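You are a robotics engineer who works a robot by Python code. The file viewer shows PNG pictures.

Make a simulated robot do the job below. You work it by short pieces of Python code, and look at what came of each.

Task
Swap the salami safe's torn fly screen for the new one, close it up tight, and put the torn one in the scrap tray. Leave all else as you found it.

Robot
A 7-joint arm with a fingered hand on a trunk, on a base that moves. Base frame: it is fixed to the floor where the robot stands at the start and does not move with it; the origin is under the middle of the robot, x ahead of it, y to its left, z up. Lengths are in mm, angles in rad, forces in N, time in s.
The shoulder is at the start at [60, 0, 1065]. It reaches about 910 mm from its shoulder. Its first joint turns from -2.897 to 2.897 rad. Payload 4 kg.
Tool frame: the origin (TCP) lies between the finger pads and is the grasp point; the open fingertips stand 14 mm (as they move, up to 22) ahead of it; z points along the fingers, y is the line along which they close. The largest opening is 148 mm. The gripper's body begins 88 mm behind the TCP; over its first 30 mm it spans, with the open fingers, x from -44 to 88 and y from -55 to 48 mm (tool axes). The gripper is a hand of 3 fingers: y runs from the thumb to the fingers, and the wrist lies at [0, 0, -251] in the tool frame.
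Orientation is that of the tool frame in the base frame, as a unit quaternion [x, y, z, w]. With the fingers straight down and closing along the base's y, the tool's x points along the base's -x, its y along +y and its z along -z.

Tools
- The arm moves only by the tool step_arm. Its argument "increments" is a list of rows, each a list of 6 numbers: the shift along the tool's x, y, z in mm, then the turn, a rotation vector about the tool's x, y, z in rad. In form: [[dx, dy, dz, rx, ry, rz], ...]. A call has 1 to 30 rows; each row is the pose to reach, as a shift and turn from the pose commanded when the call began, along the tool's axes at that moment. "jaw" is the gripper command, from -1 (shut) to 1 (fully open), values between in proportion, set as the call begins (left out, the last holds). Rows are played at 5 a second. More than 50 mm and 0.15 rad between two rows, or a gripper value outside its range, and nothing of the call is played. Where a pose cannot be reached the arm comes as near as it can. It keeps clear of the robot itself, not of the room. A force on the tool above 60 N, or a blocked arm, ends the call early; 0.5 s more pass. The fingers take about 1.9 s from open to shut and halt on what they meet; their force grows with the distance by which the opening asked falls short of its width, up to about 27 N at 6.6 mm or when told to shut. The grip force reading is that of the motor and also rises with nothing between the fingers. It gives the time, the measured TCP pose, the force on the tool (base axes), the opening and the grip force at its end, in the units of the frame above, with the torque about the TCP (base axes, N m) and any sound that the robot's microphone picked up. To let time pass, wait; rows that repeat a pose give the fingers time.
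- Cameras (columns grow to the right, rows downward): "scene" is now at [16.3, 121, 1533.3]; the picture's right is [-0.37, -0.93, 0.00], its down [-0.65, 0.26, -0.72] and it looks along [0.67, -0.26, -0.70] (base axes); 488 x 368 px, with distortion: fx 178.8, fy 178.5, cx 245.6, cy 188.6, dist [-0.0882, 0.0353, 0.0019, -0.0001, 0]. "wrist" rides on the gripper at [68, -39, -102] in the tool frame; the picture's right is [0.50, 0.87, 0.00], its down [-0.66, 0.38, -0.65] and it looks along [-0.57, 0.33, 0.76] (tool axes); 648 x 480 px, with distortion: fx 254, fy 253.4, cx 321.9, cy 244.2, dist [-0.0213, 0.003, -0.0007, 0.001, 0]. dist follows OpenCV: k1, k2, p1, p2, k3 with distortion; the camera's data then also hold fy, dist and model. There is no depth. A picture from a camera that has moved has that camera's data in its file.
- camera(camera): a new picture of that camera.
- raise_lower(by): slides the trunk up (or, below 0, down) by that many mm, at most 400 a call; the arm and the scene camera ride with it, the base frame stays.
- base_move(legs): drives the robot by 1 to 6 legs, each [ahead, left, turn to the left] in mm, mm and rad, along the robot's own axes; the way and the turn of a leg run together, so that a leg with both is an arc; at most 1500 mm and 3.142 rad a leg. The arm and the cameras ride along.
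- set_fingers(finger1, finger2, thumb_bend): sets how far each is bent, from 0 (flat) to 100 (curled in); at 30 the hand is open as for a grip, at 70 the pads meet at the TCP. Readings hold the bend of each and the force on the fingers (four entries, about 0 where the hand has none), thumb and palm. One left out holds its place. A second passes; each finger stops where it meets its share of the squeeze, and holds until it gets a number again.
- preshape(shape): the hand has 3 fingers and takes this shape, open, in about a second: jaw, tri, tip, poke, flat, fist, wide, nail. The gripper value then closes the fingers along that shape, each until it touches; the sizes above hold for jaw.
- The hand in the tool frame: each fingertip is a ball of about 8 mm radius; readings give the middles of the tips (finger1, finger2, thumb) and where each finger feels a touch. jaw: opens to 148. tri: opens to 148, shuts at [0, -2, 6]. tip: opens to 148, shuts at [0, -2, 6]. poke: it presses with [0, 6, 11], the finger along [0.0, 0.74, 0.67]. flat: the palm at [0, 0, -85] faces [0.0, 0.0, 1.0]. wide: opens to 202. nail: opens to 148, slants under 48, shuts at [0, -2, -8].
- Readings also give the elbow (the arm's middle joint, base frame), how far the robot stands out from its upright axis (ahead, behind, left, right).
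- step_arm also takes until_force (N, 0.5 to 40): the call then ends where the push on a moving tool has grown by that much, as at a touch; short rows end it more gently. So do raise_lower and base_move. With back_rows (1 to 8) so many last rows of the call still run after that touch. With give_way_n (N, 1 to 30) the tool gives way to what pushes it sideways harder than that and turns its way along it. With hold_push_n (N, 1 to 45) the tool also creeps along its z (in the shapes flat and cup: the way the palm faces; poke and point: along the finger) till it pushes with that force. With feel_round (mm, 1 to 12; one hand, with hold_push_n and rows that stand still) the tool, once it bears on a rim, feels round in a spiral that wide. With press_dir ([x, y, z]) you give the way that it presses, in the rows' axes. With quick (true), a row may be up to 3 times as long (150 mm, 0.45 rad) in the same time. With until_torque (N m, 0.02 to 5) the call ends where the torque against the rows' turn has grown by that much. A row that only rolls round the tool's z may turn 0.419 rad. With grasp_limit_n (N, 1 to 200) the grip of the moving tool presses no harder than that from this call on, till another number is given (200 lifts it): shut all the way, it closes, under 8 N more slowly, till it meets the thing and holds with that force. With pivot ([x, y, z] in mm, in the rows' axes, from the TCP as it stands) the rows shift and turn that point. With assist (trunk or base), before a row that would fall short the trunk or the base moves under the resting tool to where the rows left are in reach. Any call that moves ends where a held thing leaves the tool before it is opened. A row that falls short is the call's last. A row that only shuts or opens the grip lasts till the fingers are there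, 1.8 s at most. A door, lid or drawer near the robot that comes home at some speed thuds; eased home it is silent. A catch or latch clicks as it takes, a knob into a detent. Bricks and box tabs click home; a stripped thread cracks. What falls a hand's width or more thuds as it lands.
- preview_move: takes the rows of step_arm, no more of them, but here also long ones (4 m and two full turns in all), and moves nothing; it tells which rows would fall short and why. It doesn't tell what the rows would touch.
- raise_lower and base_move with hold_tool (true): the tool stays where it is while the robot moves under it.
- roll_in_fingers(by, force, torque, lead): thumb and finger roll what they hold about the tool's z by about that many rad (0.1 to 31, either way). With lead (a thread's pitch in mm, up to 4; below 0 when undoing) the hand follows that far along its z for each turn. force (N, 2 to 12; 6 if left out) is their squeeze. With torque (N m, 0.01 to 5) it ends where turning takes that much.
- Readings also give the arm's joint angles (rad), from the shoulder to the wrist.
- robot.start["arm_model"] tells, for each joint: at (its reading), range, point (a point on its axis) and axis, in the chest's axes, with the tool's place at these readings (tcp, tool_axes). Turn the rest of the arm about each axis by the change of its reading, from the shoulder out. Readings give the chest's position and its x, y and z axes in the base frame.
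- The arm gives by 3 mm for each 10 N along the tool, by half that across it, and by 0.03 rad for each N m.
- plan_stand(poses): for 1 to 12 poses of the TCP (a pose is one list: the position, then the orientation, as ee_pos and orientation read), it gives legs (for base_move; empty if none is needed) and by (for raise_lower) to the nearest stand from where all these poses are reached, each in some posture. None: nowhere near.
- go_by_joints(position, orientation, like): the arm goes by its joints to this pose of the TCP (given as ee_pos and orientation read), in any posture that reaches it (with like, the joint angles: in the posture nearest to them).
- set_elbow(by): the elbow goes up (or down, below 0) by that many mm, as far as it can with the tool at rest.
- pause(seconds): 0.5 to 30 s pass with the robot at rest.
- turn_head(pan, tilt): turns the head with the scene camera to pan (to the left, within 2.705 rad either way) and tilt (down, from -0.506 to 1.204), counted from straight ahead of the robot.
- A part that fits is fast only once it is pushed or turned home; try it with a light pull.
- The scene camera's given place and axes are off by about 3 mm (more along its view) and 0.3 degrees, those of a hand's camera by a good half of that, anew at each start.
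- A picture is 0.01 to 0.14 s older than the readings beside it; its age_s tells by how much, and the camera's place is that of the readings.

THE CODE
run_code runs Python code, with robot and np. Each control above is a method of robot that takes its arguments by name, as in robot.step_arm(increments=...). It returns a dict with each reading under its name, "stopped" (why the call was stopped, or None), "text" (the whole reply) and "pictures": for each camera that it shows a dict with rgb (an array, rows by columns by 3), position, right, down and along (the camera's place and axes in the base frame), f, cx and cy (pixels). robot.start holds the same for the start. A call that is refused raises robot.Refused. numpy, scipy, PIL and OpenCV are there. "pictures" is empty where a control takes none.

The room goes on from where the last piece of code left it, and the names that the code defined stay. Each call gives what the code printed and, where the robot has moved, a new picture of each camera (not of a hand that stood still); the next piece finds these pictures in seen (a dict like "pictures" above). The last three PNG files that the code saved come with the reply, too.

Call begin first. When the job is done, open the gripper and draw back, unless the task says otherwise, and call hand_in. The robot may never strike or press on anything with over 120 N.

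Request:
begin()

```text
The code runs in /workdir/runs/start0.
time: 0.0
ee_pos: [381.8, 17.9, 1139.4]
orientation: [0.0, 1.0, 0.0, 0.001]
wrist_force: [0.1, 0.4, -0.6]
wrist_torque: [0.03, 0.0, -0.02]
width: 147.9
grasp_force: 0.1
shape: jaw
bend: [30.0, 30.0, 30.0]
finger forces: [0.0, 0.0, 0.0, 0.1, 0.0, 0.0]
fingertips: [[71.0, 40.8, 7.4], [-71.4, 41.1, 5.9], [0.8, -82.0, 5.6]]
joint angles: [-0.021, -0.117, 0.033, 1.841, 0.003, 1.419, -1.517]
elbow: [55.3, 0.9, 1403.1]
trunk travel left (down, up): [-500.0, 90.0]
robot x, y, heading: [0.4, -2.7, 0.001]
stands out: [464.0, 285.0, 312.0, 261.0]
chest position: [0.2, 1.0, 1064.9]
chest axes: [[1.0, 0.0, 0.0], [0.0, 1.0, -0.0001], [0.0, 0.0001, 1.0]]
head pan, tilt: [-0.375, 0.77]
at 0 s; pictures: scene, wrist
```

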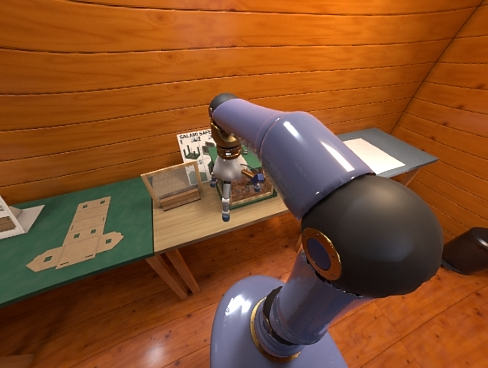

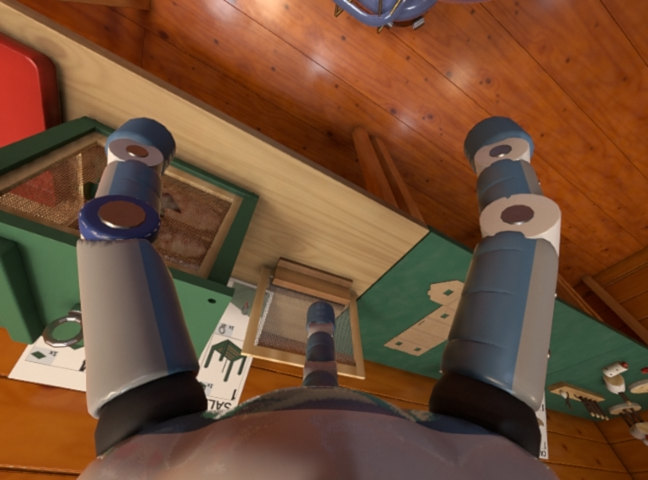

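```python
import numpy as np, cv2, os
from PIL import Image
print(os.getcwd())
s=robot.start
print(s.keys())
for k,v in s['pictures'].items():
    print(k,{a:(b if a!='rgb' else b.shape) for a,b in v.items()})
print(s['arm_model'])
def save(p,name,scale=3,crop=None):
    im=p['rgb'] if isinstance(p,dict) else p
    if crop: im=im[crop[1]:crop[3],crop[0]:crop[2]]
    im=cv2.resize(im,None,fx=scale,fy=scale,interpolation=cv2.INTER_CUBIC)
    Image.fromarray(im).save(name)
save(s['pictures']['scene'],'a.png',6,(120,90,320,250))
save(np.ascontiguousarray(s['pictures']['wrist']['rgb'][::-1,::-1]),'b.png',2)
```

```text
/workdir/runs/start0
dict_keys(['stopped', 'text', 'time', 'ee_pos', 'orientation', 'wrist_force', 'wrist_torque', 'width', 'grasp_force', 'shape', 'bend', 'finger forces', 'fingertips', 'joint angles', 'elbow', 'trunk travel left (down, up)', 'robot x, y, heading', 'stands out', 'chest position', 'chest axes', 'head pan, tilt', 'pictures', 'arm_model'])
scene {'position': array([  16.3,  121. , 1533.3]), 'right': array([-3.669e-01, -9.303e-01,  1.000e-04]), 'down': array([-0.6475,  0.2553, -0.7181]), 'along': array([ 0.668 , -0.2635, -0.696 ]), 'f': 178.8, 'cx': 245.6, 'cy': 188.6, 'fy': 178.5, 'dist': array([-0.0882,  0.0353,  0.0019, -0.0001,  0.    ]), 'model': 'radial', 'age_s': 0.049, 'rgb': (368, 488, 3)}
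wrist {'position': array([ 314.5,  -21.3, 1242.2]), 'right': array([-0.4978,  0.8673, -0.0018]), 'down': array([0.6564, 0.378 , 0.6529]), 'along': array([ 0.5669,  0.3239, -0.7575]), 'f': 254.0, 'cx': 321.9, 'cy': 244.2, 'fy': 253.4, 'dist': array([-0.0213,  0.003 , -0.0007,  0.001 ,  0.    ]), 'model': 'radial', 'age_s': 0.042, 'rgb': (480, 648, 3)}
{'at': [-0.02129, -0.11729, 0.03299, 1.84062, 0.00384, 1.41825, -1.51721], 'range': [[-2.86234, 2.86234], [-1.46608, 2.05949], [-2.56563, 2.56563], [0.03491, 2.56563], [-2.86234, 2.86234], [-2.00713, 2.00713], [-3.00197, 3.00197]], 'point': [[60.0, -0.1, -161.7], [60.0, -0.1, 0.2], [48.2, -0.3, 100.5], [56.8, 1.0, 338.8], [164.5, 6.9, 359.1], [381.5, 18.6, 325.7], [381.5, 18.6, 255.7]], 'axis': [[0.0, 0.0001, -1.0], [-0.0213, 0.9998, 0.0001], [-0.1171, -0.0026, 0.9931], [-0.054, 0.9985, -0.0038], [0.987, 0.0528, -0.1519], [-0.0535, 0.9986, 0.0001], [0.0, 0.0001, -1.0]], 'slides': [False, False, False, False, False, False, False], 'tcp': [381.5, 18.6, 75.0], 'tool_axes': [[-1.0, 0.0002, 0.0], [0.0002, 1.0, 0.0001], [0.0, 0.0001, -1.0]]}
at 0 s; pictures: a.png, b.png
```

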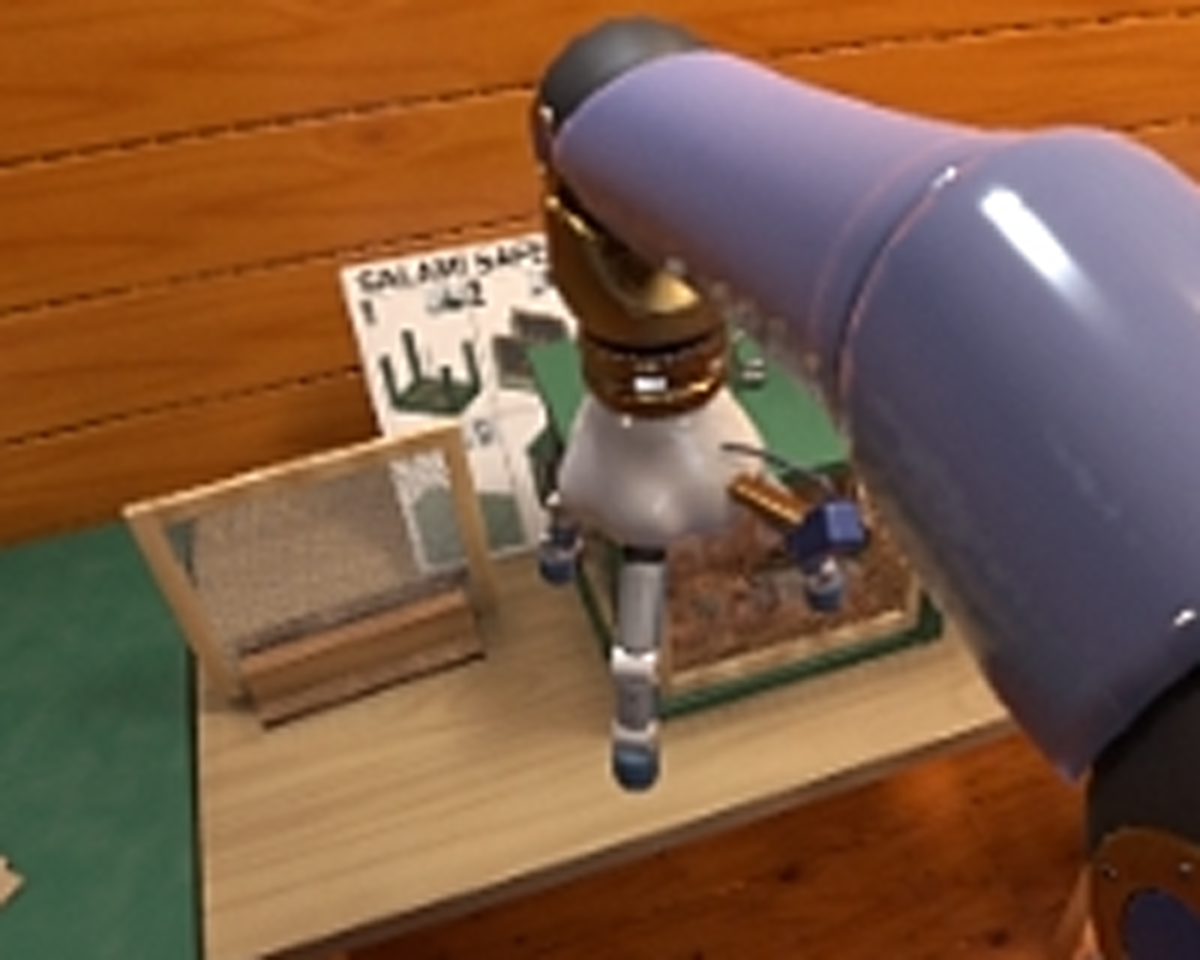

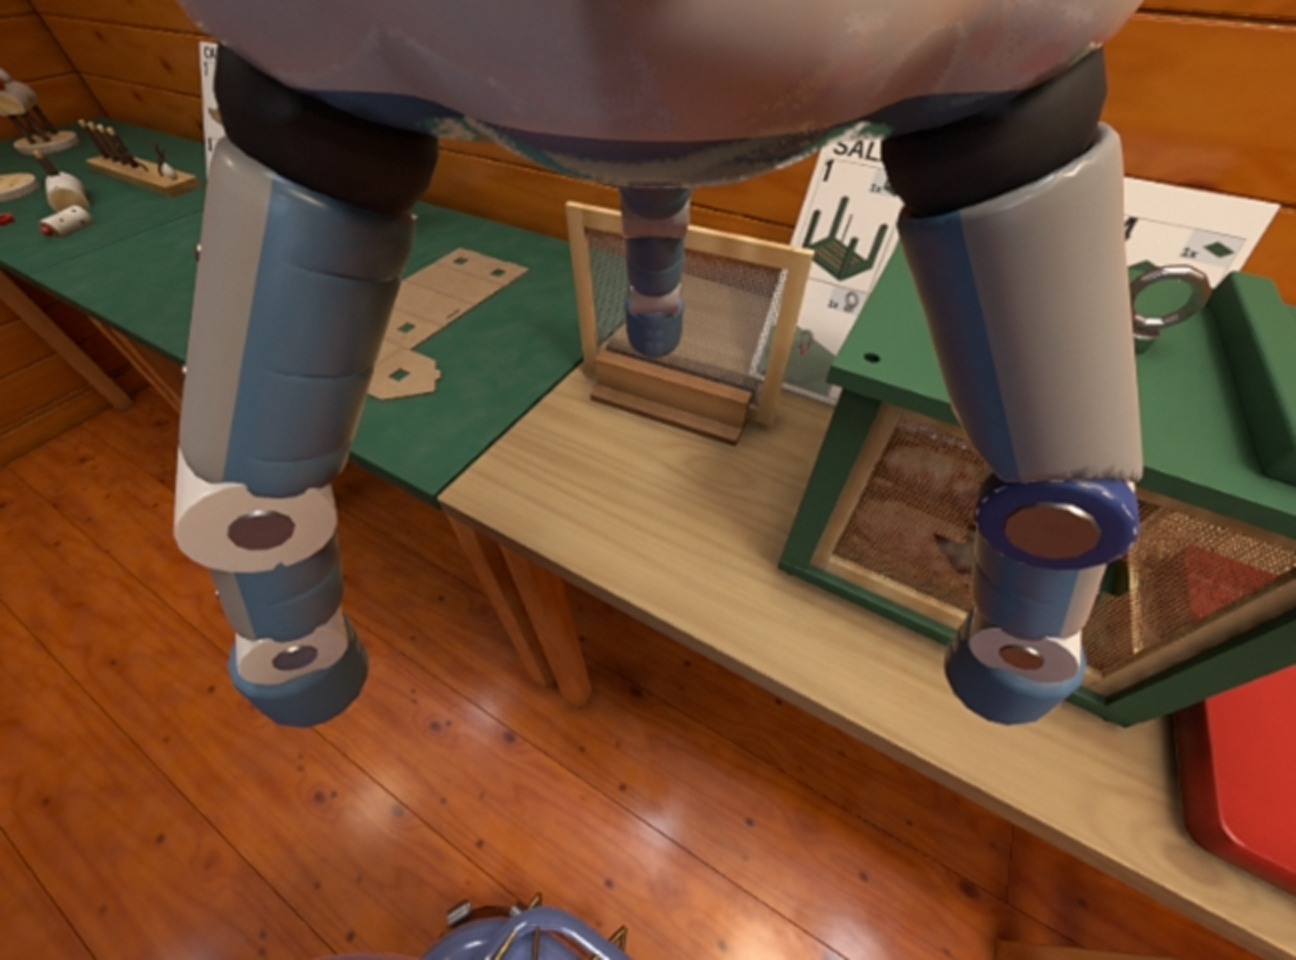

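```python
from scipy.spatial.transform import Rotation as Rot, Slerp
np.set_printoptions(precision=2,suppress=True,linewidth=160)
def Kd(p):
    return np.array([[p['f'],0,p['cx']],[0,p.get('fy',p['f']),p['cy']],[0,0,1.]]), np.array(p.get('dist',np.zeros(5)),float)
def camR(p):
    M=np.array([p['right'],p['down'],p['along']],float).T
    u,_,vt=np.linalg.svd(M); return u@vt
def ray(p,uv):
    K,d=Kd(p)
    n=cv2.undistortPointsIter(np.array([[uv]],float),K,d,None,None,(3,50,1e-9))[0,0]
    v=camR(p)@np.array([n[0],n[1],1.]); return np.array(p['position'],float),v/np.linalg.norm(v)
def proj(p,X):
    K,d=Kd(p); X=np.atleast_2d(np.array(X,float))
    Xc=(X-np.array(p['position']))@camR(p)
    uv,_=cv2.projectPoints(Xc,np.zeros(3),np.zeros(3),K,d); return uv[:,0,:]
def tri(*obs):
    A=np.zeros((3,3));b=np.zeros(3);rs=[]
    for p,uv in obs:
        o,v=ray(p,uv);M=np.eye(3)-np.outer(v,v);A+=M;b+=M@o;rs.append((o,M))
    X=np.linalg.solve(A,b); return X,np.array([np.linalg.norm(M@(X-o)) for o,M in rs])
def onplane(p,uv,val,ax=2):
    o,v=ray(p,uv); return o+v*(val-o[ax])/v[ax]
S0=s['pictures']['scene'];W0=s['pictures']['wrist']
def fl(u,v,sc=2): return (647-((u+.5)/sc-.5),479-((v+.5)/sc-.5))
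def cr(u,v,sc,x0,y0): return (x0+(u+.5)/sc-.5,y0+(v+.5)/sc-.5)
print('table FL',tri((S0,(154,253)),(W0,fl(440,497))))
print('screen TL',tri((S0,cr(124,510,6,120,90)),(W0,fl(566,203))))
print('screen TR',tri((S0,cr(460,422,6,120,90)),(W0,fl(812,252))))
print('stand FL',tri((S0,cr(265,727,6,120,90)),(W0,fl(590,400))))
print('stand FR',tri((S0,cr(485,657,6,120,90)),(W0,fl(738,443))))
print('safe FR bottom',tri((S0,cr(942,636,6,120,90)),(W0,fl(1125,726))))
print('ring',tri((S0,cr(750,355,6,120,90)),(W0,fl(1168,298))))
print('sheet TL',tri((S0,cr(340,268,6,120,90)),(W0,fl(830,125))))
```

```text
table FL (array([509.66, 376.61, 768.09]), array([0.77, 0.77]))
screen TL (array([ 774.52,  347.06, 1017.69]), array([2.72, 2.72]))
screen TR (array([ 800.85,   79.9 , 1014.15]), array([0.13, 0.13]))
stand FL (array([734.23, 313.16, 781.11]), array([4.75, 4.75]))
stand FR (array([772.18, 108.39, 761.52]), array([0.04, 0.04]))
safe FR bottom (array([ 577.47, -282.12,  832.82]), array([1.42, 1.42]))
ring (array([ 690.92, -145.09, 1090.88]), array([4.82, 4.82]))
sheet TL (array([1045.39,  146.42, 1055.12]), array([0.75, 0.75]))
at 0 s; pictures: none, as the robot has not moved
```

```python
last=s
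def upd(r):
    global last
    if 'ee_pos' in r: last=r
    return r
def pose(r=None):
    r=r or last
    return np.array(r['ee_pos'],float),Rot.from_quat(r['orientation']).as_matrix()
def brief(r=None):
    r=r or last
    p,R=pose(r)
    print('t',r['time'],'pos',p,'z',R[:,2],'y',R[:,1],'F',r['wrist_force'],'T',r['wrist_torque'],'w',r['width'],'g',r['grasp_force'],'stop',r['stopped'])
    for l in r['text'].split('\n'):
        if any(k in l.lower() for k in ('sound','click','thud','short','heard')): print('   >>',l)
def rows_to(p1,R1,step=35,astep=0.11,frm=None):
    p0,R0=frm or pose()
    d=R0.T@(np.array(p1,float)-p0); rv=Rot.from_matrix(R0.T@R1).as_rotvec()
    n=max(1,int(np.ceil(max(np.linalg.norm(d)/step,np.linalg.norm(rv)/astep))))
    return [list(map(float,np.r_[d*k/n,rv*k/n])) for k in range(1,n+1)]
def move(p1,R1=None,step=35,astep=0.11,quiet=False,**kw):
    if R1 is None: R1=pose()[1]
    for it in range(6):
        rows=rows_to(p1,R1,step,astep)
        r=upd(robot.step_arm(increments=rows[:30],**kw))
        if r['stopped'] or len(rows)<=30: break
    if not quiet: brief(r)
    return r
def prev(p1,R1):
    r=robot.preview_move(increments=rows_to(p1,R1,100,0.3)[:30]); print(r['text'])
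# wrist camera in the tool frame
p0,R0=pose(s)
Cw=R0.T@(W0['position']-p0); Rw=R0.T@camR(W0)
print(Cw,Rw)
def lookpose(c,t,roll=np.pi):
    c=np.array(c,float);a=np.array(t,float)-c;a/=np.linalg.norm(a)
    rt=np.cross(a,[0,0,1.]);rt/=np.linalg.norm(rt);dn=np.cross(a,rt)
    Rc=np.array([rt,dn,a]).T@Rot.from_rotvec([0,0,roll]).as_matrix()
    R=Rc@Rw.T; return c-R@Cw,R
def Rdown(yaw=0):
    return Rot.from_rotvec([0,0,yaw]).as_matrix()@np.diag([-1.,1,-1])
def cam(n='wrist'):
    return robot.camera(camera=n)['pictures'][n]
def savew(p,name,scale=2):
    save(np.ascontiguousarray(p['rgb'][::-1,::-1]),name,scale)
r=upd(robot.raise_lower(by=85)); brief()
move([330,380,1230],Rdown(0.3))
r=upd(robot.turn_head(pan=-0.2,tilt=0.65))
S1=cam('scene'); save(S1,'a.png',3)
```

```text
[  67.09  -39.2  -102.93] [[ 0.5  -0.66 -0.57]
 [ 0.87  0.38  0.32]
 [ 0.   -0.65  0.76]]
t 1.6 pos [ 381.3   18.4 1225.5] z [ 0.  0. -1.] y [0. 1. 0.] F [-0.6, -0.1, 0.0] T [-0.01, 0.01, -0.02] w 147.9 g 0.1 stop None
t 4.2 pos [ 329.6  380.2 1229.7] z [-0. -0. -1.] y [-0.29  0.96  0.  ] F [0.3, -0.7, 0.2] T [0.02, -0.01, 0.01] w 147.9 g 0.0 stop None
at 5 s; pictures: scene, wrist, a.png
```

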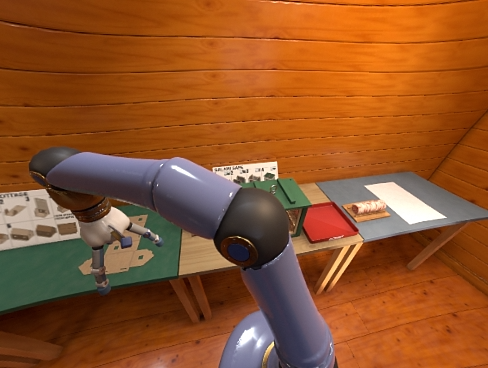

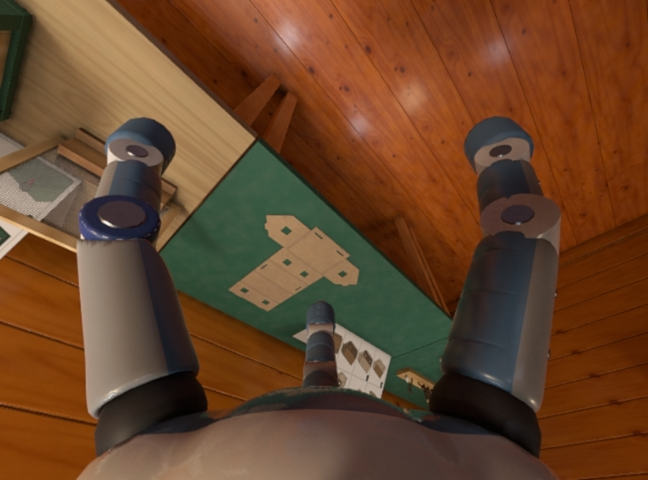

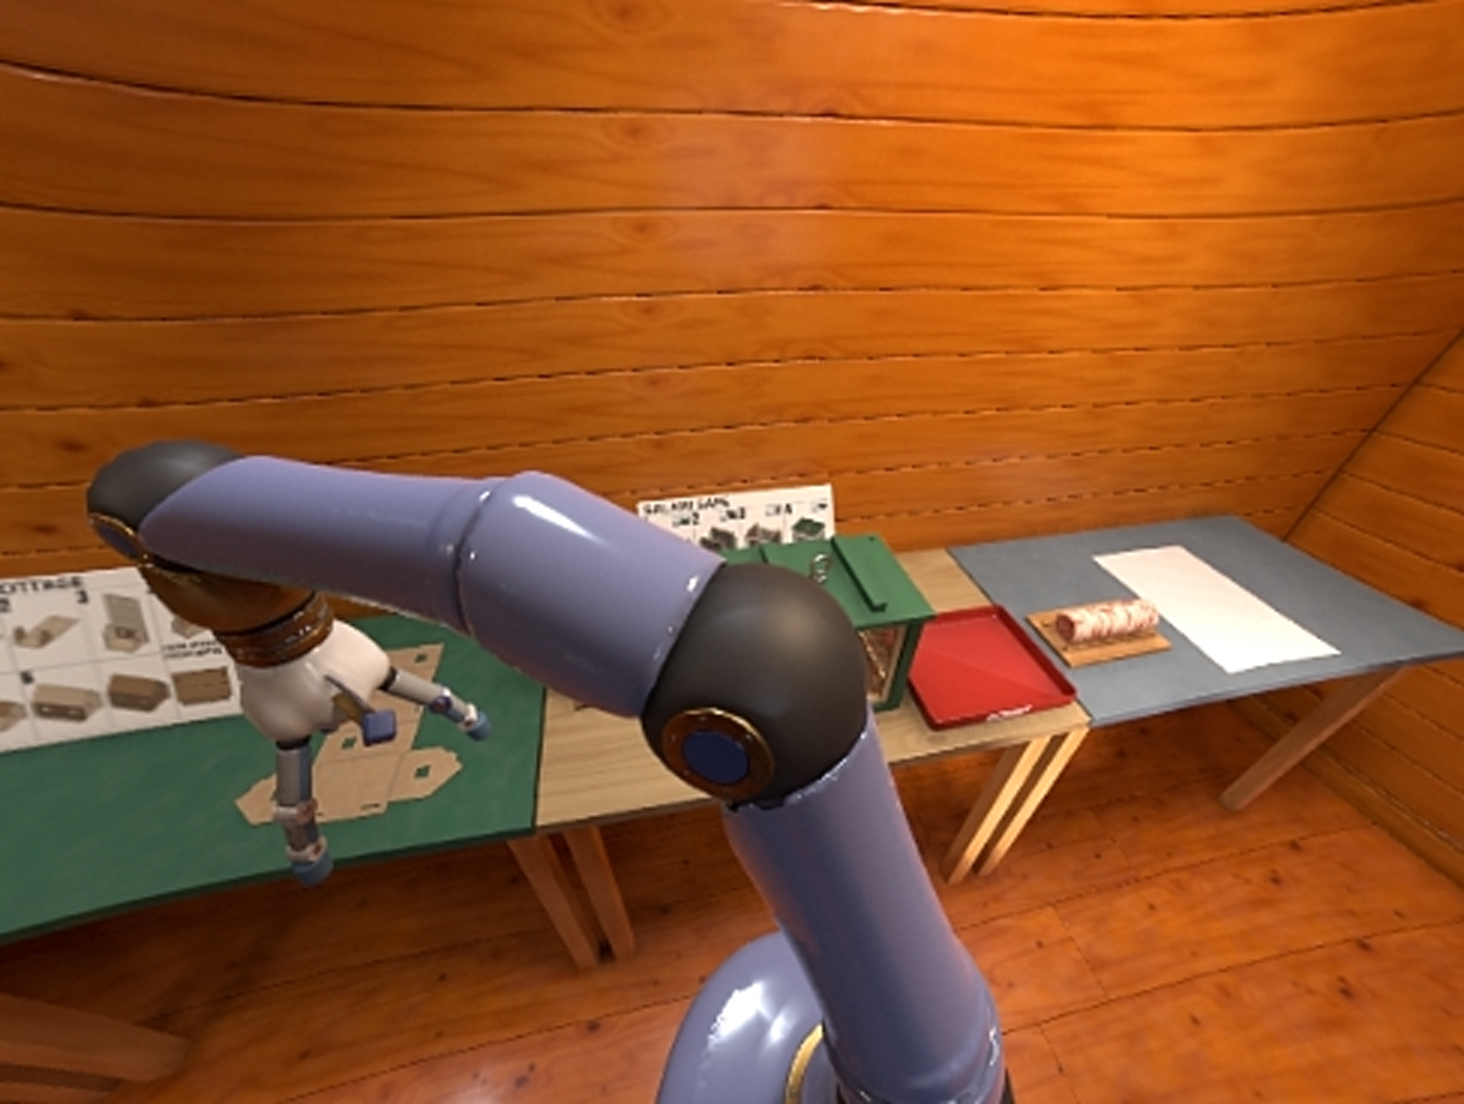

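```python
for c,t in [((520,-60,1330),(800,-100,950)),((850,-30,1230),(1000,-30,930))]:
    p,R=lookpose(c,t); print(p,R[:,2],R[:,1]); prev(p,R)
```

```text
[ 589.73  -69.28 1221.9 ] [-0.07  0.01 -1.  ] [ 0.61  0.79 -0.03]
every row is in reach
fingertips at the last pose, as now bent (base frame): [[559.0, 7.0, 1220.0], [671.0, -81.0, 1211.0], [540.0, -134.0, 1220.0]]
[ 900.3   -29.32 1111.24] [-0.24  0.   -0.97] [ 0.48  0.87 -0.12]
would fall short: row 4, 5, 6, 7, 8 (row 4: joint 6 at its end (1 is at the shoulder); short by 11.0 mm and 0.017 rad; no clear posture reaches the last pose from here; it does with the base 450.0 mm ahead and 0.0 to the left; with assist the robot looks for a place from which the rows are in reach)
fingertips at the last pose, as now bent (base frame): [[860.0, 42.0, 1116.0], [979.0, -29.0, 1086.0], [860.0, -100.0, 1116.0]]
at 5 s; pictures: scene, wrist
```

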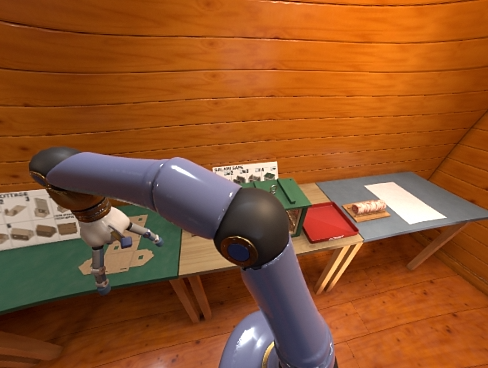

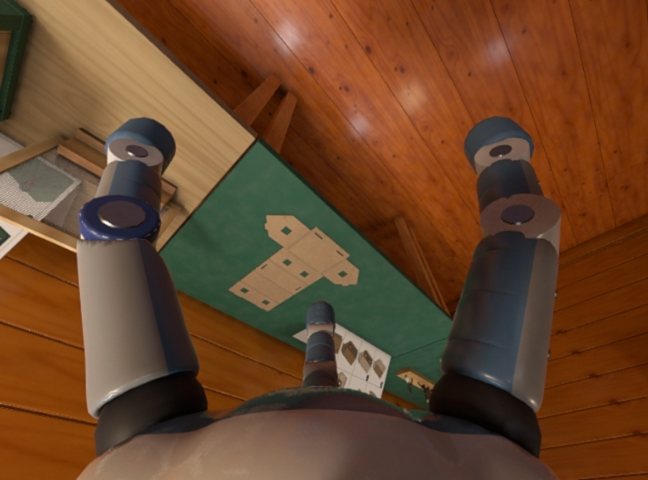

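```python
p,R=lookpose((520,-80,1330),(900,-110,1020)); print(p,R[:,2])
move(p,R)
upd(robot.preshape(shape='wide'))
W1=cam(); savew(W1,'a.png',2)
```

```text
[ 614.49  -86.78 1242.49] [ 0.18 -0.01 -0.98]
t 8.9 pos [ 614.   -87.4 1245.5] z [ 0.17 -0.01 -0.99] y [0.56 0.82 0.09] F [-0.2, -0.2, 0.3] T [-0.01, 0.03, -0.02] w 147.9 g 0.1 stop None
at 10 s; pictures: scene, wrist, a.png
```

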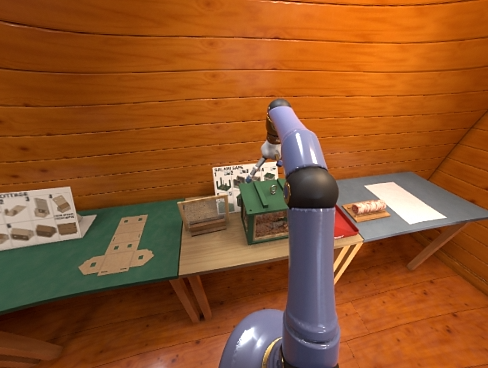

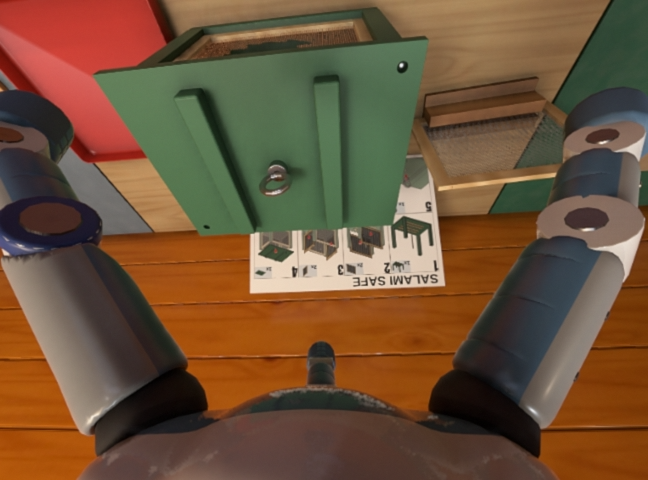

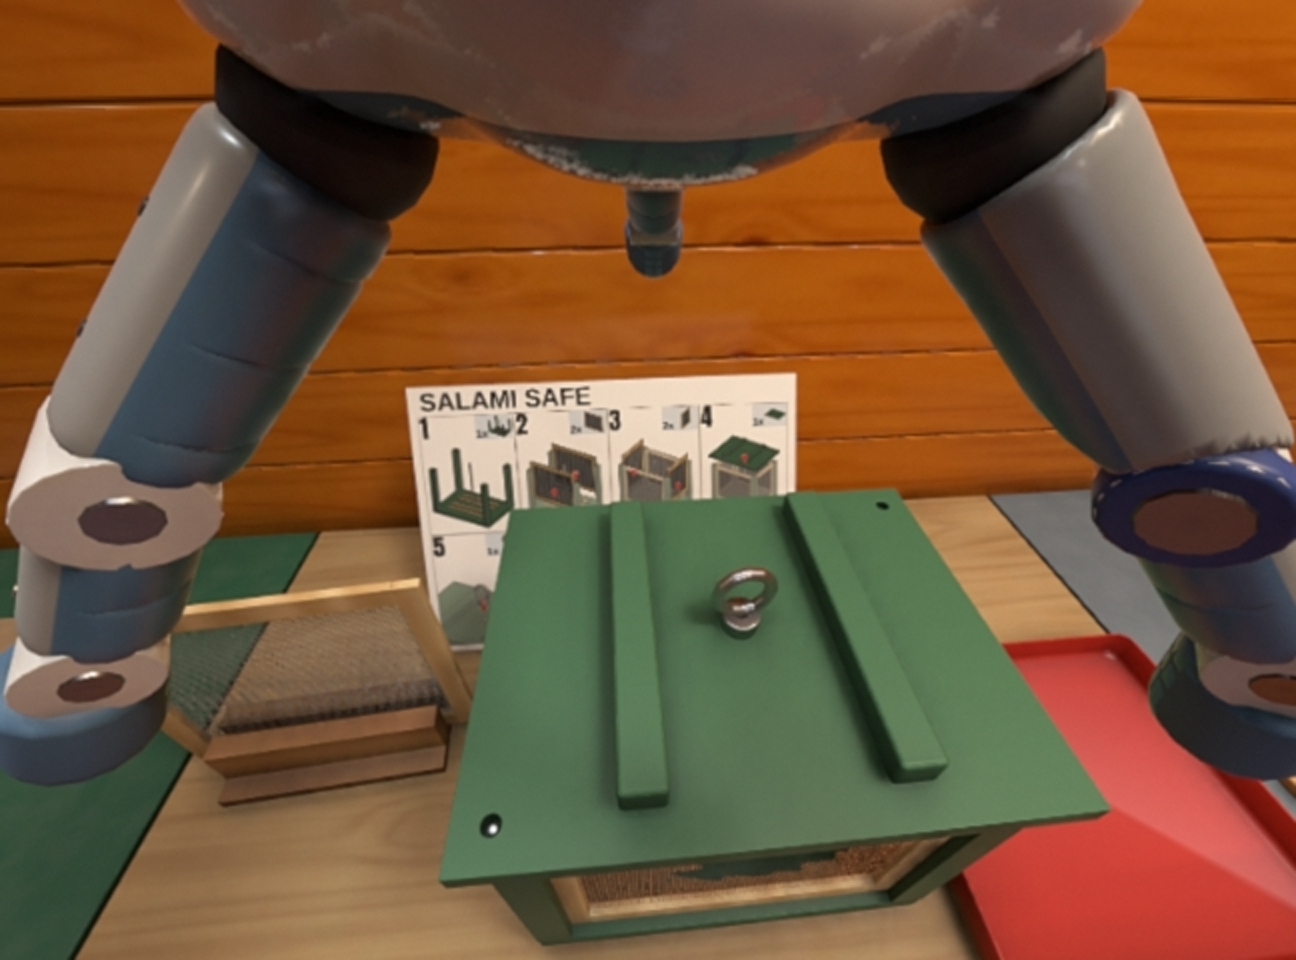

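```python
S2=seen['scene']
print('roof FL',tri((W1,fl(441,880)),(W0,fl(832,366))))
print('hole FL',tri((W1,fl(490,825)),(W0,fl(872,357))))
print('ring',tri((W1,fl(745,592)),(W0,fl(1168,298))))
print('batten R front',tri((W1,fl(893,768)),(W0,fl(1268,470))))
print('screen TR',tri((W1,fl(418,579)),(W0,fl(812,252))))
print('sheet TR',tri((W1,fl(796,373)),(W0,fl(1278,204))))
print('stand FR',tri((W1,fl(445,768)),(W0,fl(738,443))))
print('stand FL',tri((W1,fl(219,804)),(W0,fl(590,400))))
print('safe FL bottom',tri((W1,fl(543,945)),(W0,fl(778,570))))
for uv in [(440,497),(900,750),(1240,935)]: print('edge',onplane(W0,fl(*uv),768))
for uv in [(1088,727),(535,832),(948,548)]: print('tab',onplane(S1,cr(*uv,3,0,0),768))
print(robot.plan_stand(poses=[list(lookpose((850,-30,1230),(1000,-30,930))[0])+list(Rot.from_matrix(lookpose((850,-30,1230),(1000,-30,930))[1]).as_quat())])['text'])
print(last['text'])
save(S2,'a.png',6,(160,130,360,290))
```

```text
roof FL (array([ 584.17,    7.08, 1052.05]), array([0.63, 0.63]))
hole FL (array([ 603.56,  -11.71, 1053.47]), array([0.82, 0.82]))
ring (array([ 703.54, -152.72, 1086.24]), array([1.62, 1.62]))
batten R front (array([ 613.09, -212.34, 1053.11]), array([0.06, 0.06]))
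screen TR (array([ 780.09,   76.49, 1024.57]), array([1.15, 1.15]))
sheet TR (array([1011.41, -280.51, 1063.78]), array([0.34, 0.34]))
stand FR (array([727.56,  97.34, 809.3 ]), array([1.8, 1.8]))
stand FL (array([713.76, 301.66, 798.84]), array([3.36, 3.36]))
safe FL bottom (array([594.41,  -4.64, 801.78]), array([1.16, 1.16]))
edge [508.94 376.04 768.  ]
edge [ 503.96 -155.85  768.  ]
edge [ 502.06 -393.5   768.  ]
tab [ 494.94 -661.65  768.  ]
tab [500.97 376.05 768.  ]
tab [1109.55 -692.59  768.  ]
legs: [[375.0, 0.0, 0.0]]
by: 0.0
time: 9.8
ee_pos: [614.3, -87.1, 1245.1]
orientation: [0.295, 0.951, 0.019, 0.087]
wrist_force: [-0.2, -0.1, 0.6]
wrist_torque: [0.0, -0.02, 0.02]
width: 201.2
grasp_force: 0.1
shape: wide
bend: [5.0, 5.0, 0.0]
finger forces: [0.1, 0.0, 0.1, 0.0, 0.1, 0.0]
fingertips: [[94.1, 55.6, -11.4], [-95.0, 55.4, -10.5], [0.2, -109.4, -14.4]]
joint angles: [0.185, 0.517, 0.042, 0.958, -0.01, 1.491, -1.119]
elbow: [252.8, -34.6, 1425.9]
trunk travel left (down, up): [-585.0, 5.0]
robot x, y, heading: [0.4, -2.7, 0.001]
stands out: [731.0, 285.0, 323.0, 261.0]
chest position: [-0.9, 0.3, 1150.0]
chest axes: [[1.0, 0.0, -0.0001], [0.0, 1.0, 0.0], [0.0001, 0.0, 1.0]]
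head pan, tilt: [-0.199, 0.648]
at 10 s; pictures: scene, wrist, a.png
```

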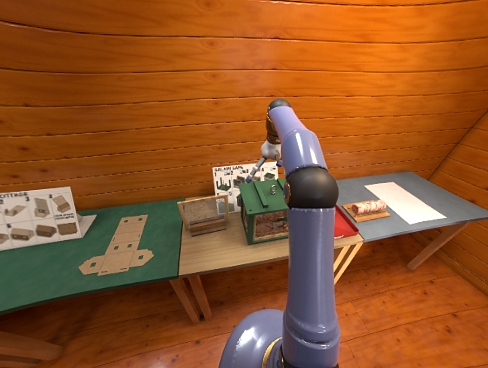

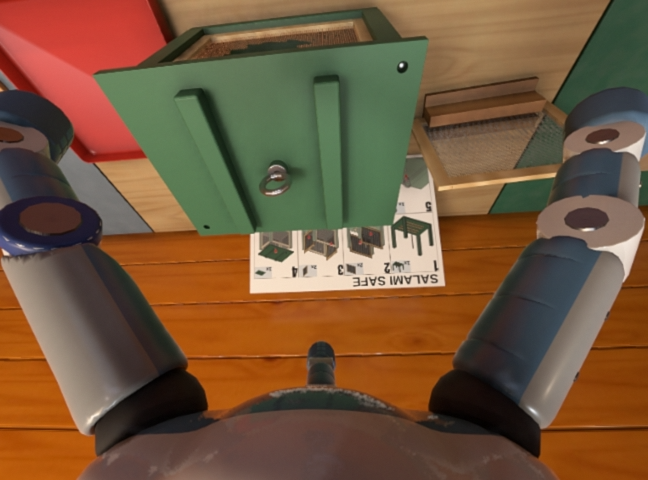

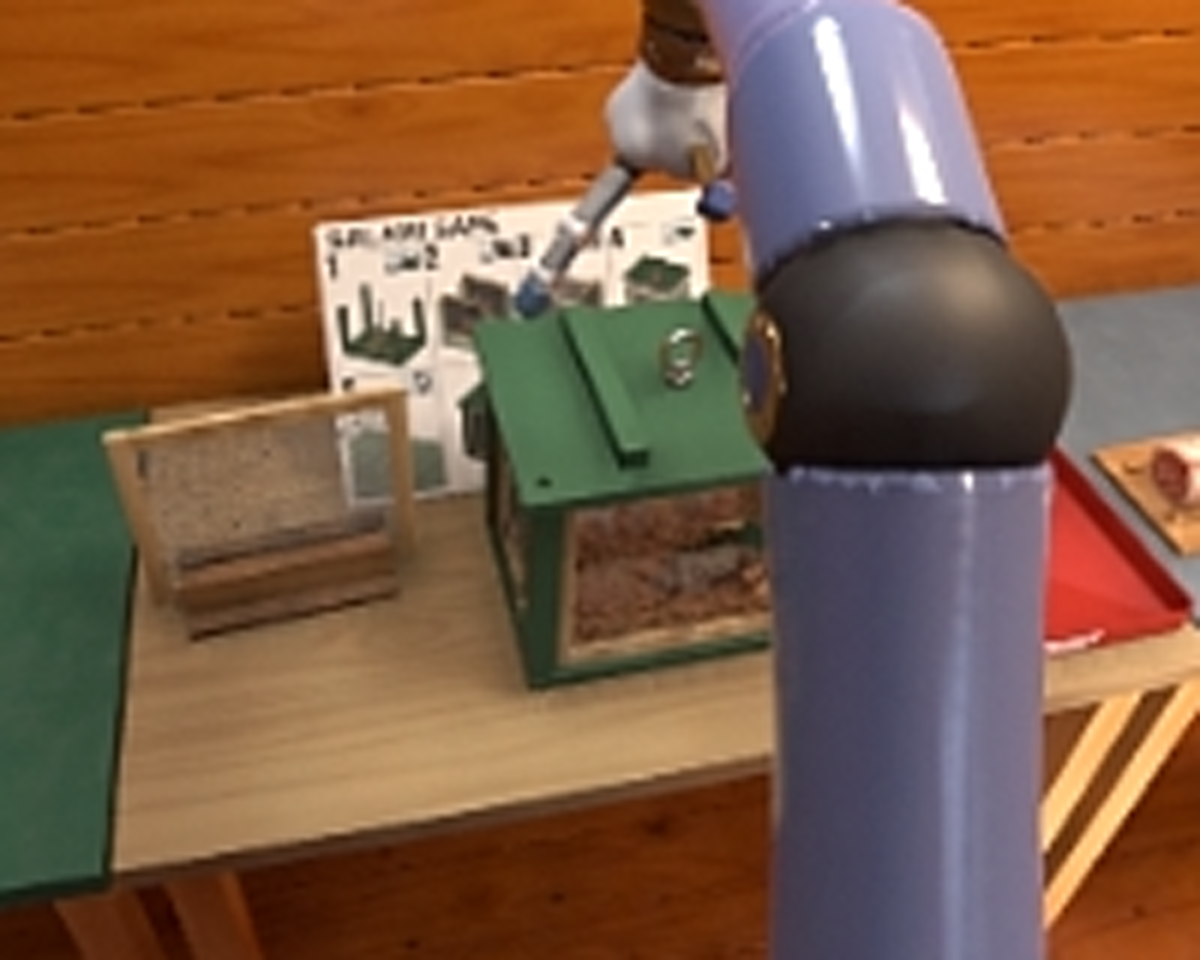

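```python
p,R=lookpose((120,450,1250),(650,-50,900)); print(p,R[:,2]); prev(p,R)
move([400,150,1250],R)
move(p,R)
print(last['stands out'],last['joint angles'],last['elbow'])
W2=cam(); savew(W2,'a.png',2)
```

```text
[ 202.3   373.29 1186.95] [ 0.29 -0.28 -0.92]
every row is in reach
fingertips at the last pose, as now bent (base frame): [[227.0, 479.0, 1173.0], [272.0, 307.0, 1239.0], [97.0, 341.0, 1176.0]]
t 12.2 pos [ 399.9  149.9 1247.6] z [ 0.3  -0.27 -0.91] y [0.93 0.32 0.2 ] F [0.3, -0.2, -0.3] T [0.0, -0.01, 0.02] w 201.2 g 0.0 stop None
t 14.5 pos [ 201.7  374.1 1186.2] z [ 0.29 -0.28 -0.92] y [0.93 0.32 0.2 ] F [0.6, 0.1, -0.1] T [0.05, 0.0, -0.01] w 201.2 g 0.0 stop None
[285.0, 285.0, 493.0, 261.0] [-0.874, 0.337, 0.7, 1.553, -0.508, 1.63, 1.332] [129.4, 123.7, 1455.9]
at 14 s; pictures: scene, wrist, a.png
```

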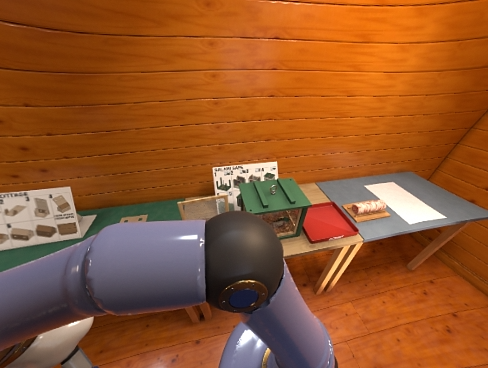

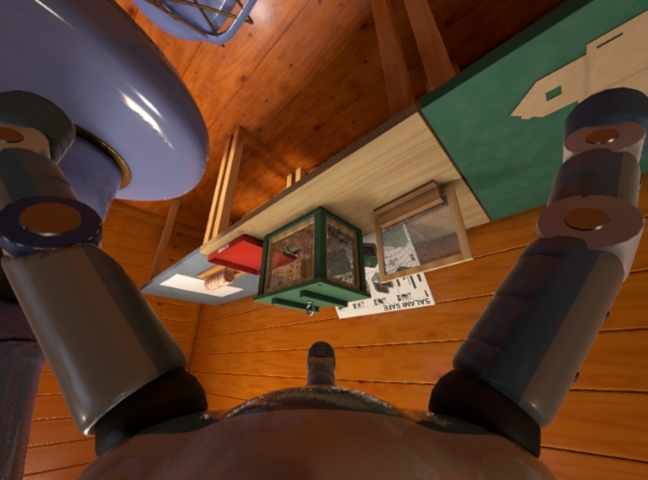

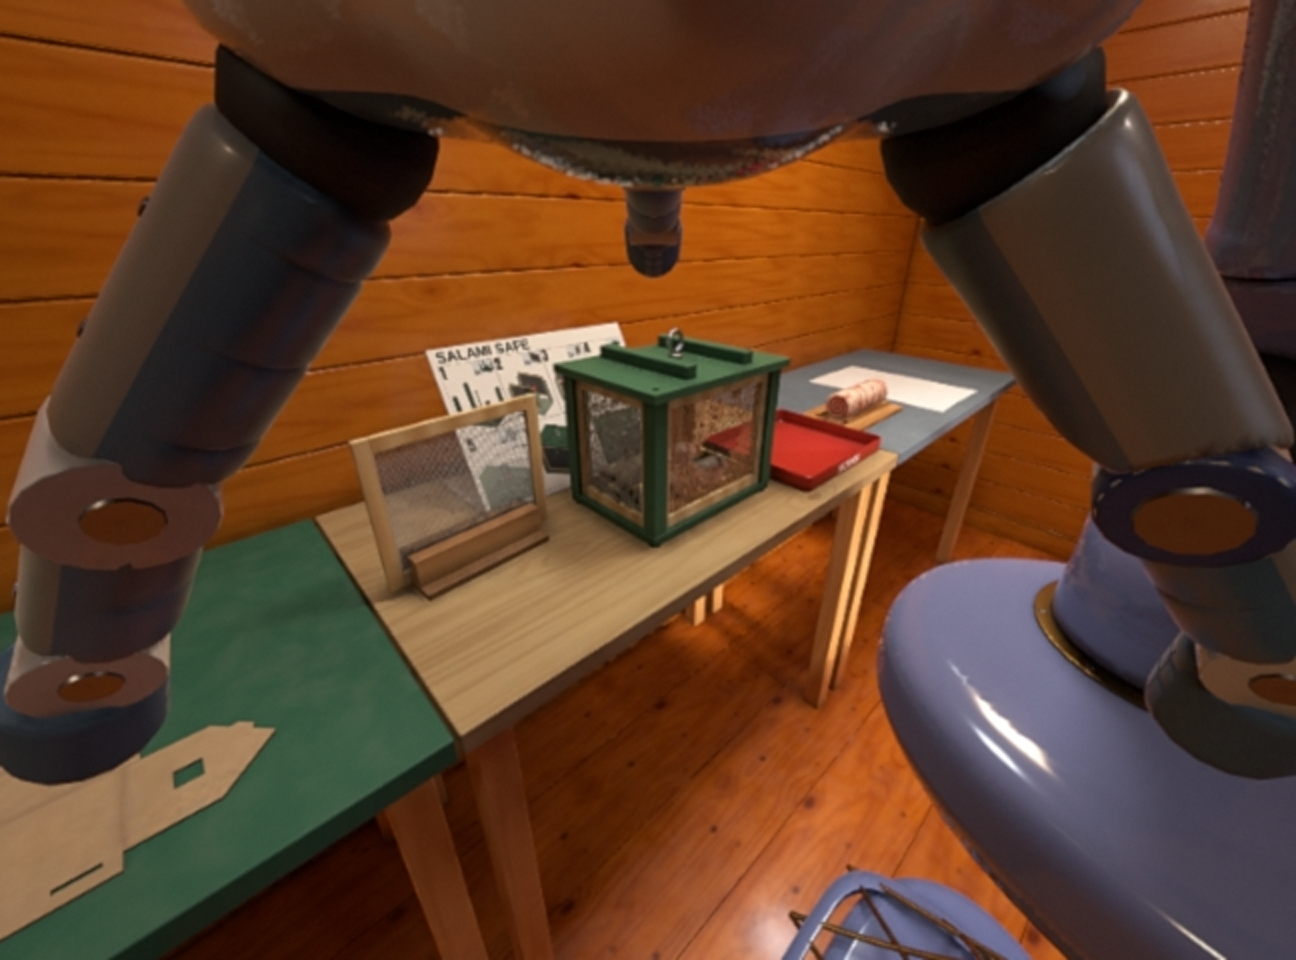

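```python
print('table FL',tri((W2,fl(463,738)),(W0,fl(440,497)),(S1,cr(535,825,3,0,0))))
p,R=lookpose((330,-120,1090),(600,-145,960)); print(p,R[:,2]); 
move([400,150,1250],R)
prev(p,R)
move([420,-120,1200],R)
move(p,R)
W3=cam(); savew(W3,'a.png',2)
```

```text
table FL (array([497.37, 360.82, 790.86]), array([7.37, 4.15, 9.47]))
[ 442.14 -129.7  1027.03] [ 0.4  -0.04 -0.92]
t 16.8 pos [ 400.7  149.3 1251.7] z [ 0.4  -0.04 -0.91] y [0.53 0.82 0.2 ] F [-0.1, 0.8, -0.2] T [0.04, 0.01, -0.01] w 201.2 g 0.1 stop None
every row is in reach
fingertips at the last pose, as now bent (base frame): [[396.0, -30.0, 1015.0], [538.0, -138.0, 1081.0], [378.0, -219.0, 1018.0]]
t 18.9 pos [ 419.3 -120.3 1199. ] z [ 0.4  -0.03 -0.91] y [0.53 0.82 0.2 ] F [0.0, 0.4, 0.4] T [-0.02, 0.0, 0.0] w 201.2 g 0.0 stop None
t 20.5 pos [ 440.2 -127.8 1027.1] z [ 0.39 -0.04 -0.92] y [0.54 0.82 0.19] F [0.4, -0.2, -0.2] T [0.01, -0.01, -0.01] w 201.2 g 0.1 stop None
at 20 s; pictures: scene, wrist, a.png
```

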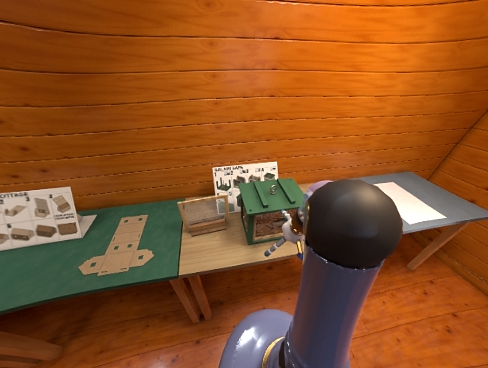

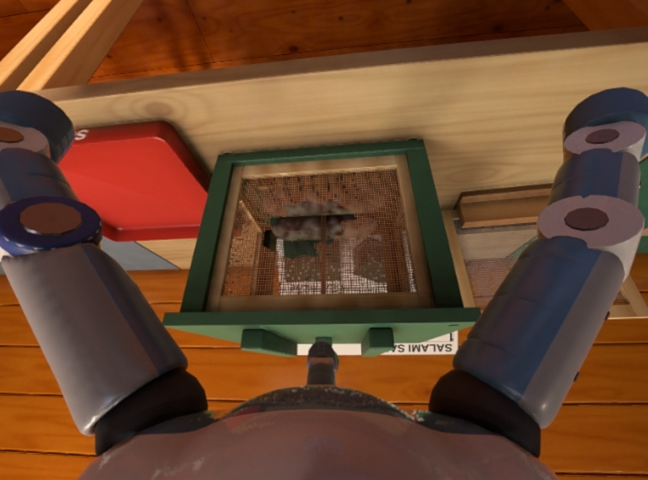

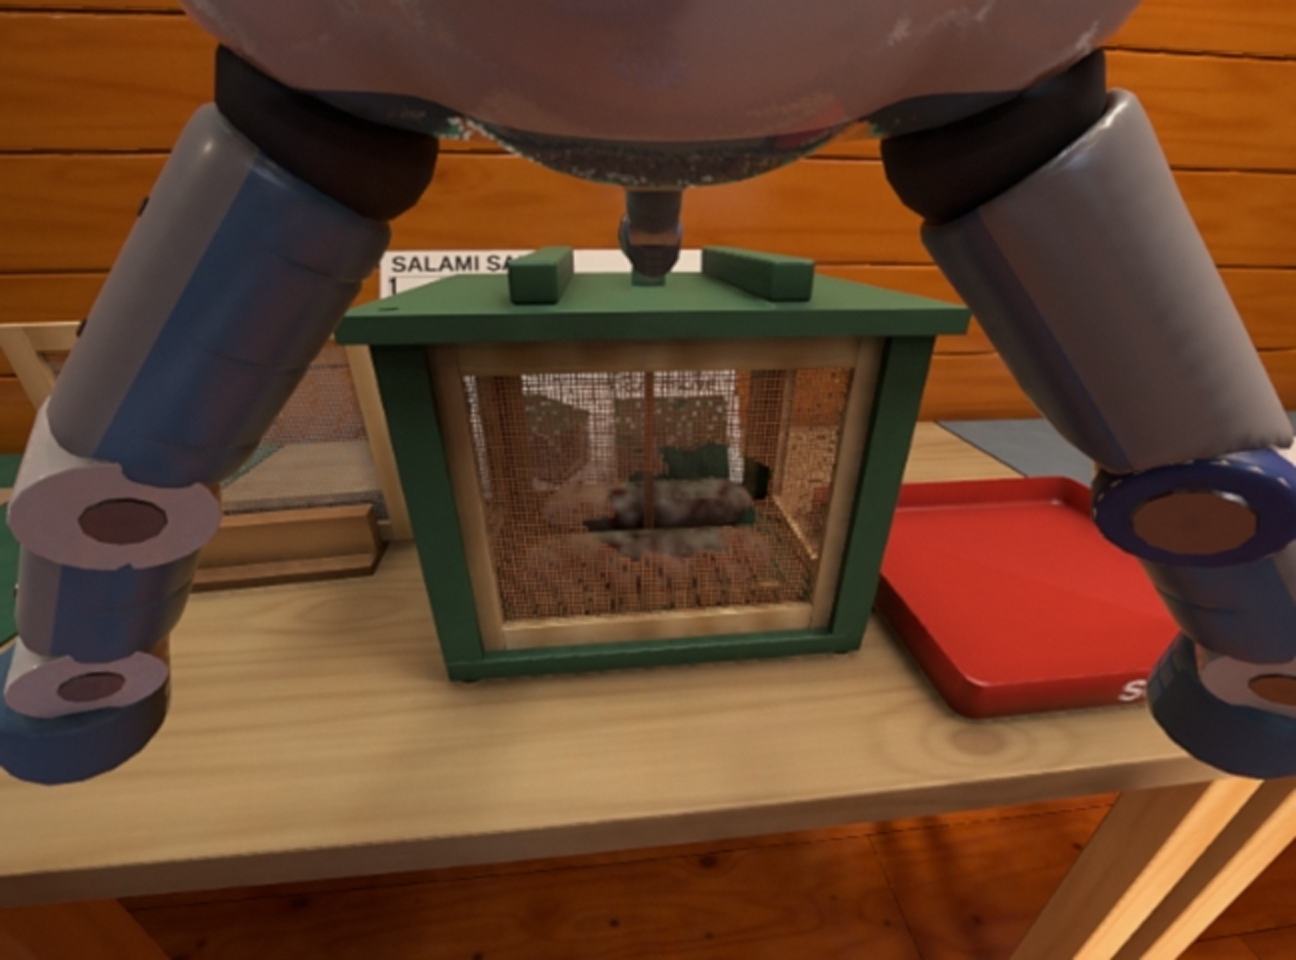

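```python
save(np.ascontiguousarray(W3['rgb'][::-1,::-1]),'a.png',4,(160,110,500,360))
print('roof FL top',tri((W3,fl(343,313)),(W1,fl(441,879)),(W0,fl(832,366))))
print('roof FR top',tri((W3,fl(970,308)),(W1,fl(1109,811))))
print('roof BL top',tri((W3,fl(455,274)),(W1,fl(511,510))))
print('hole FL',tri((W3,fl(389,309)),(W1,fl(490,825)),(W0,fl(872,357))))
print('batL front top L',tri((W3,fl(511,265)),(W1,fl(618,797))))
print('batL front top R',tri((W3,fl(557,264)),(W1,fl(667,793))))
print('batR front top L',tri((W3,fl(771,262)),(W1,fl(895,767))))
print('batR front top R',tri((W3,fl(814,262)),(W1,fl(946,762))))
print('safe FL bottom',tri((W3,fl(449,680)),(W1,fl(543,945)),(W0,fl(778,570))))
print('safe FR bottom',tri((W3,fl(860,648)),(W0,fl(1125,726))))
print('stand FR',tri((W3,fl(375,573)),(W1,fl(445,768)),(W0,fl(738,443))))
print('table back corner',tri((W3,fl(937,421)),(W1,fl(989,495))))
print('knot',tri((W3,fl(982,743)),(W0,fl(1160,850))))
```

```text
roof FL top (array([ 584.97,    5.97, 1052.41]), array([2.45, 1.74, 1.11]))
roof FR top (array([ 585.21, -309.35, 1052.48]), array([0.84, 0.84]))
roof BL top (array([ 824.58,   10.21, 1050.66]), array([1.33, 1.33]))
hole FL (array([ 604.02,  -11.23, 1052.32]), array([0.88, 0.62, 1.32]))
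batL front top L (array([ 605.23,  -72.44, 1071.81]), array([0.46, 0.46]))
batL front top R (array([ 605.02,  -95.04, 1072.11]), array([0.54, 0.54]))
batR front top L (array([ 606.81, -205.16, 1072.54]), array([0.77, 0.77]))
batR front top R (array([ 606.85, -229.53, 1072.94]), array([0.28, 0.28]))
safe FL bottom (array([592.96,  -3.93, 805.2 ]), array([2.1 , 1.22, 2.15]))
safe FR bottom (array([ 597.88, -302.4 ,  802.4 ]), array([0.67, 0.67]))
stand FR (array([731.33,  99.88, 801.4 ]), array([2.3 , 1.96, 3.34]))
table back corner (array([1077.47, -670.36,  796.6 ]), array([0.37, 0.37]))
knot (array([ 509.06, -324.47,  812.61]), array([7.81, 7.81]))
at 20 s; pictures: a.png
```

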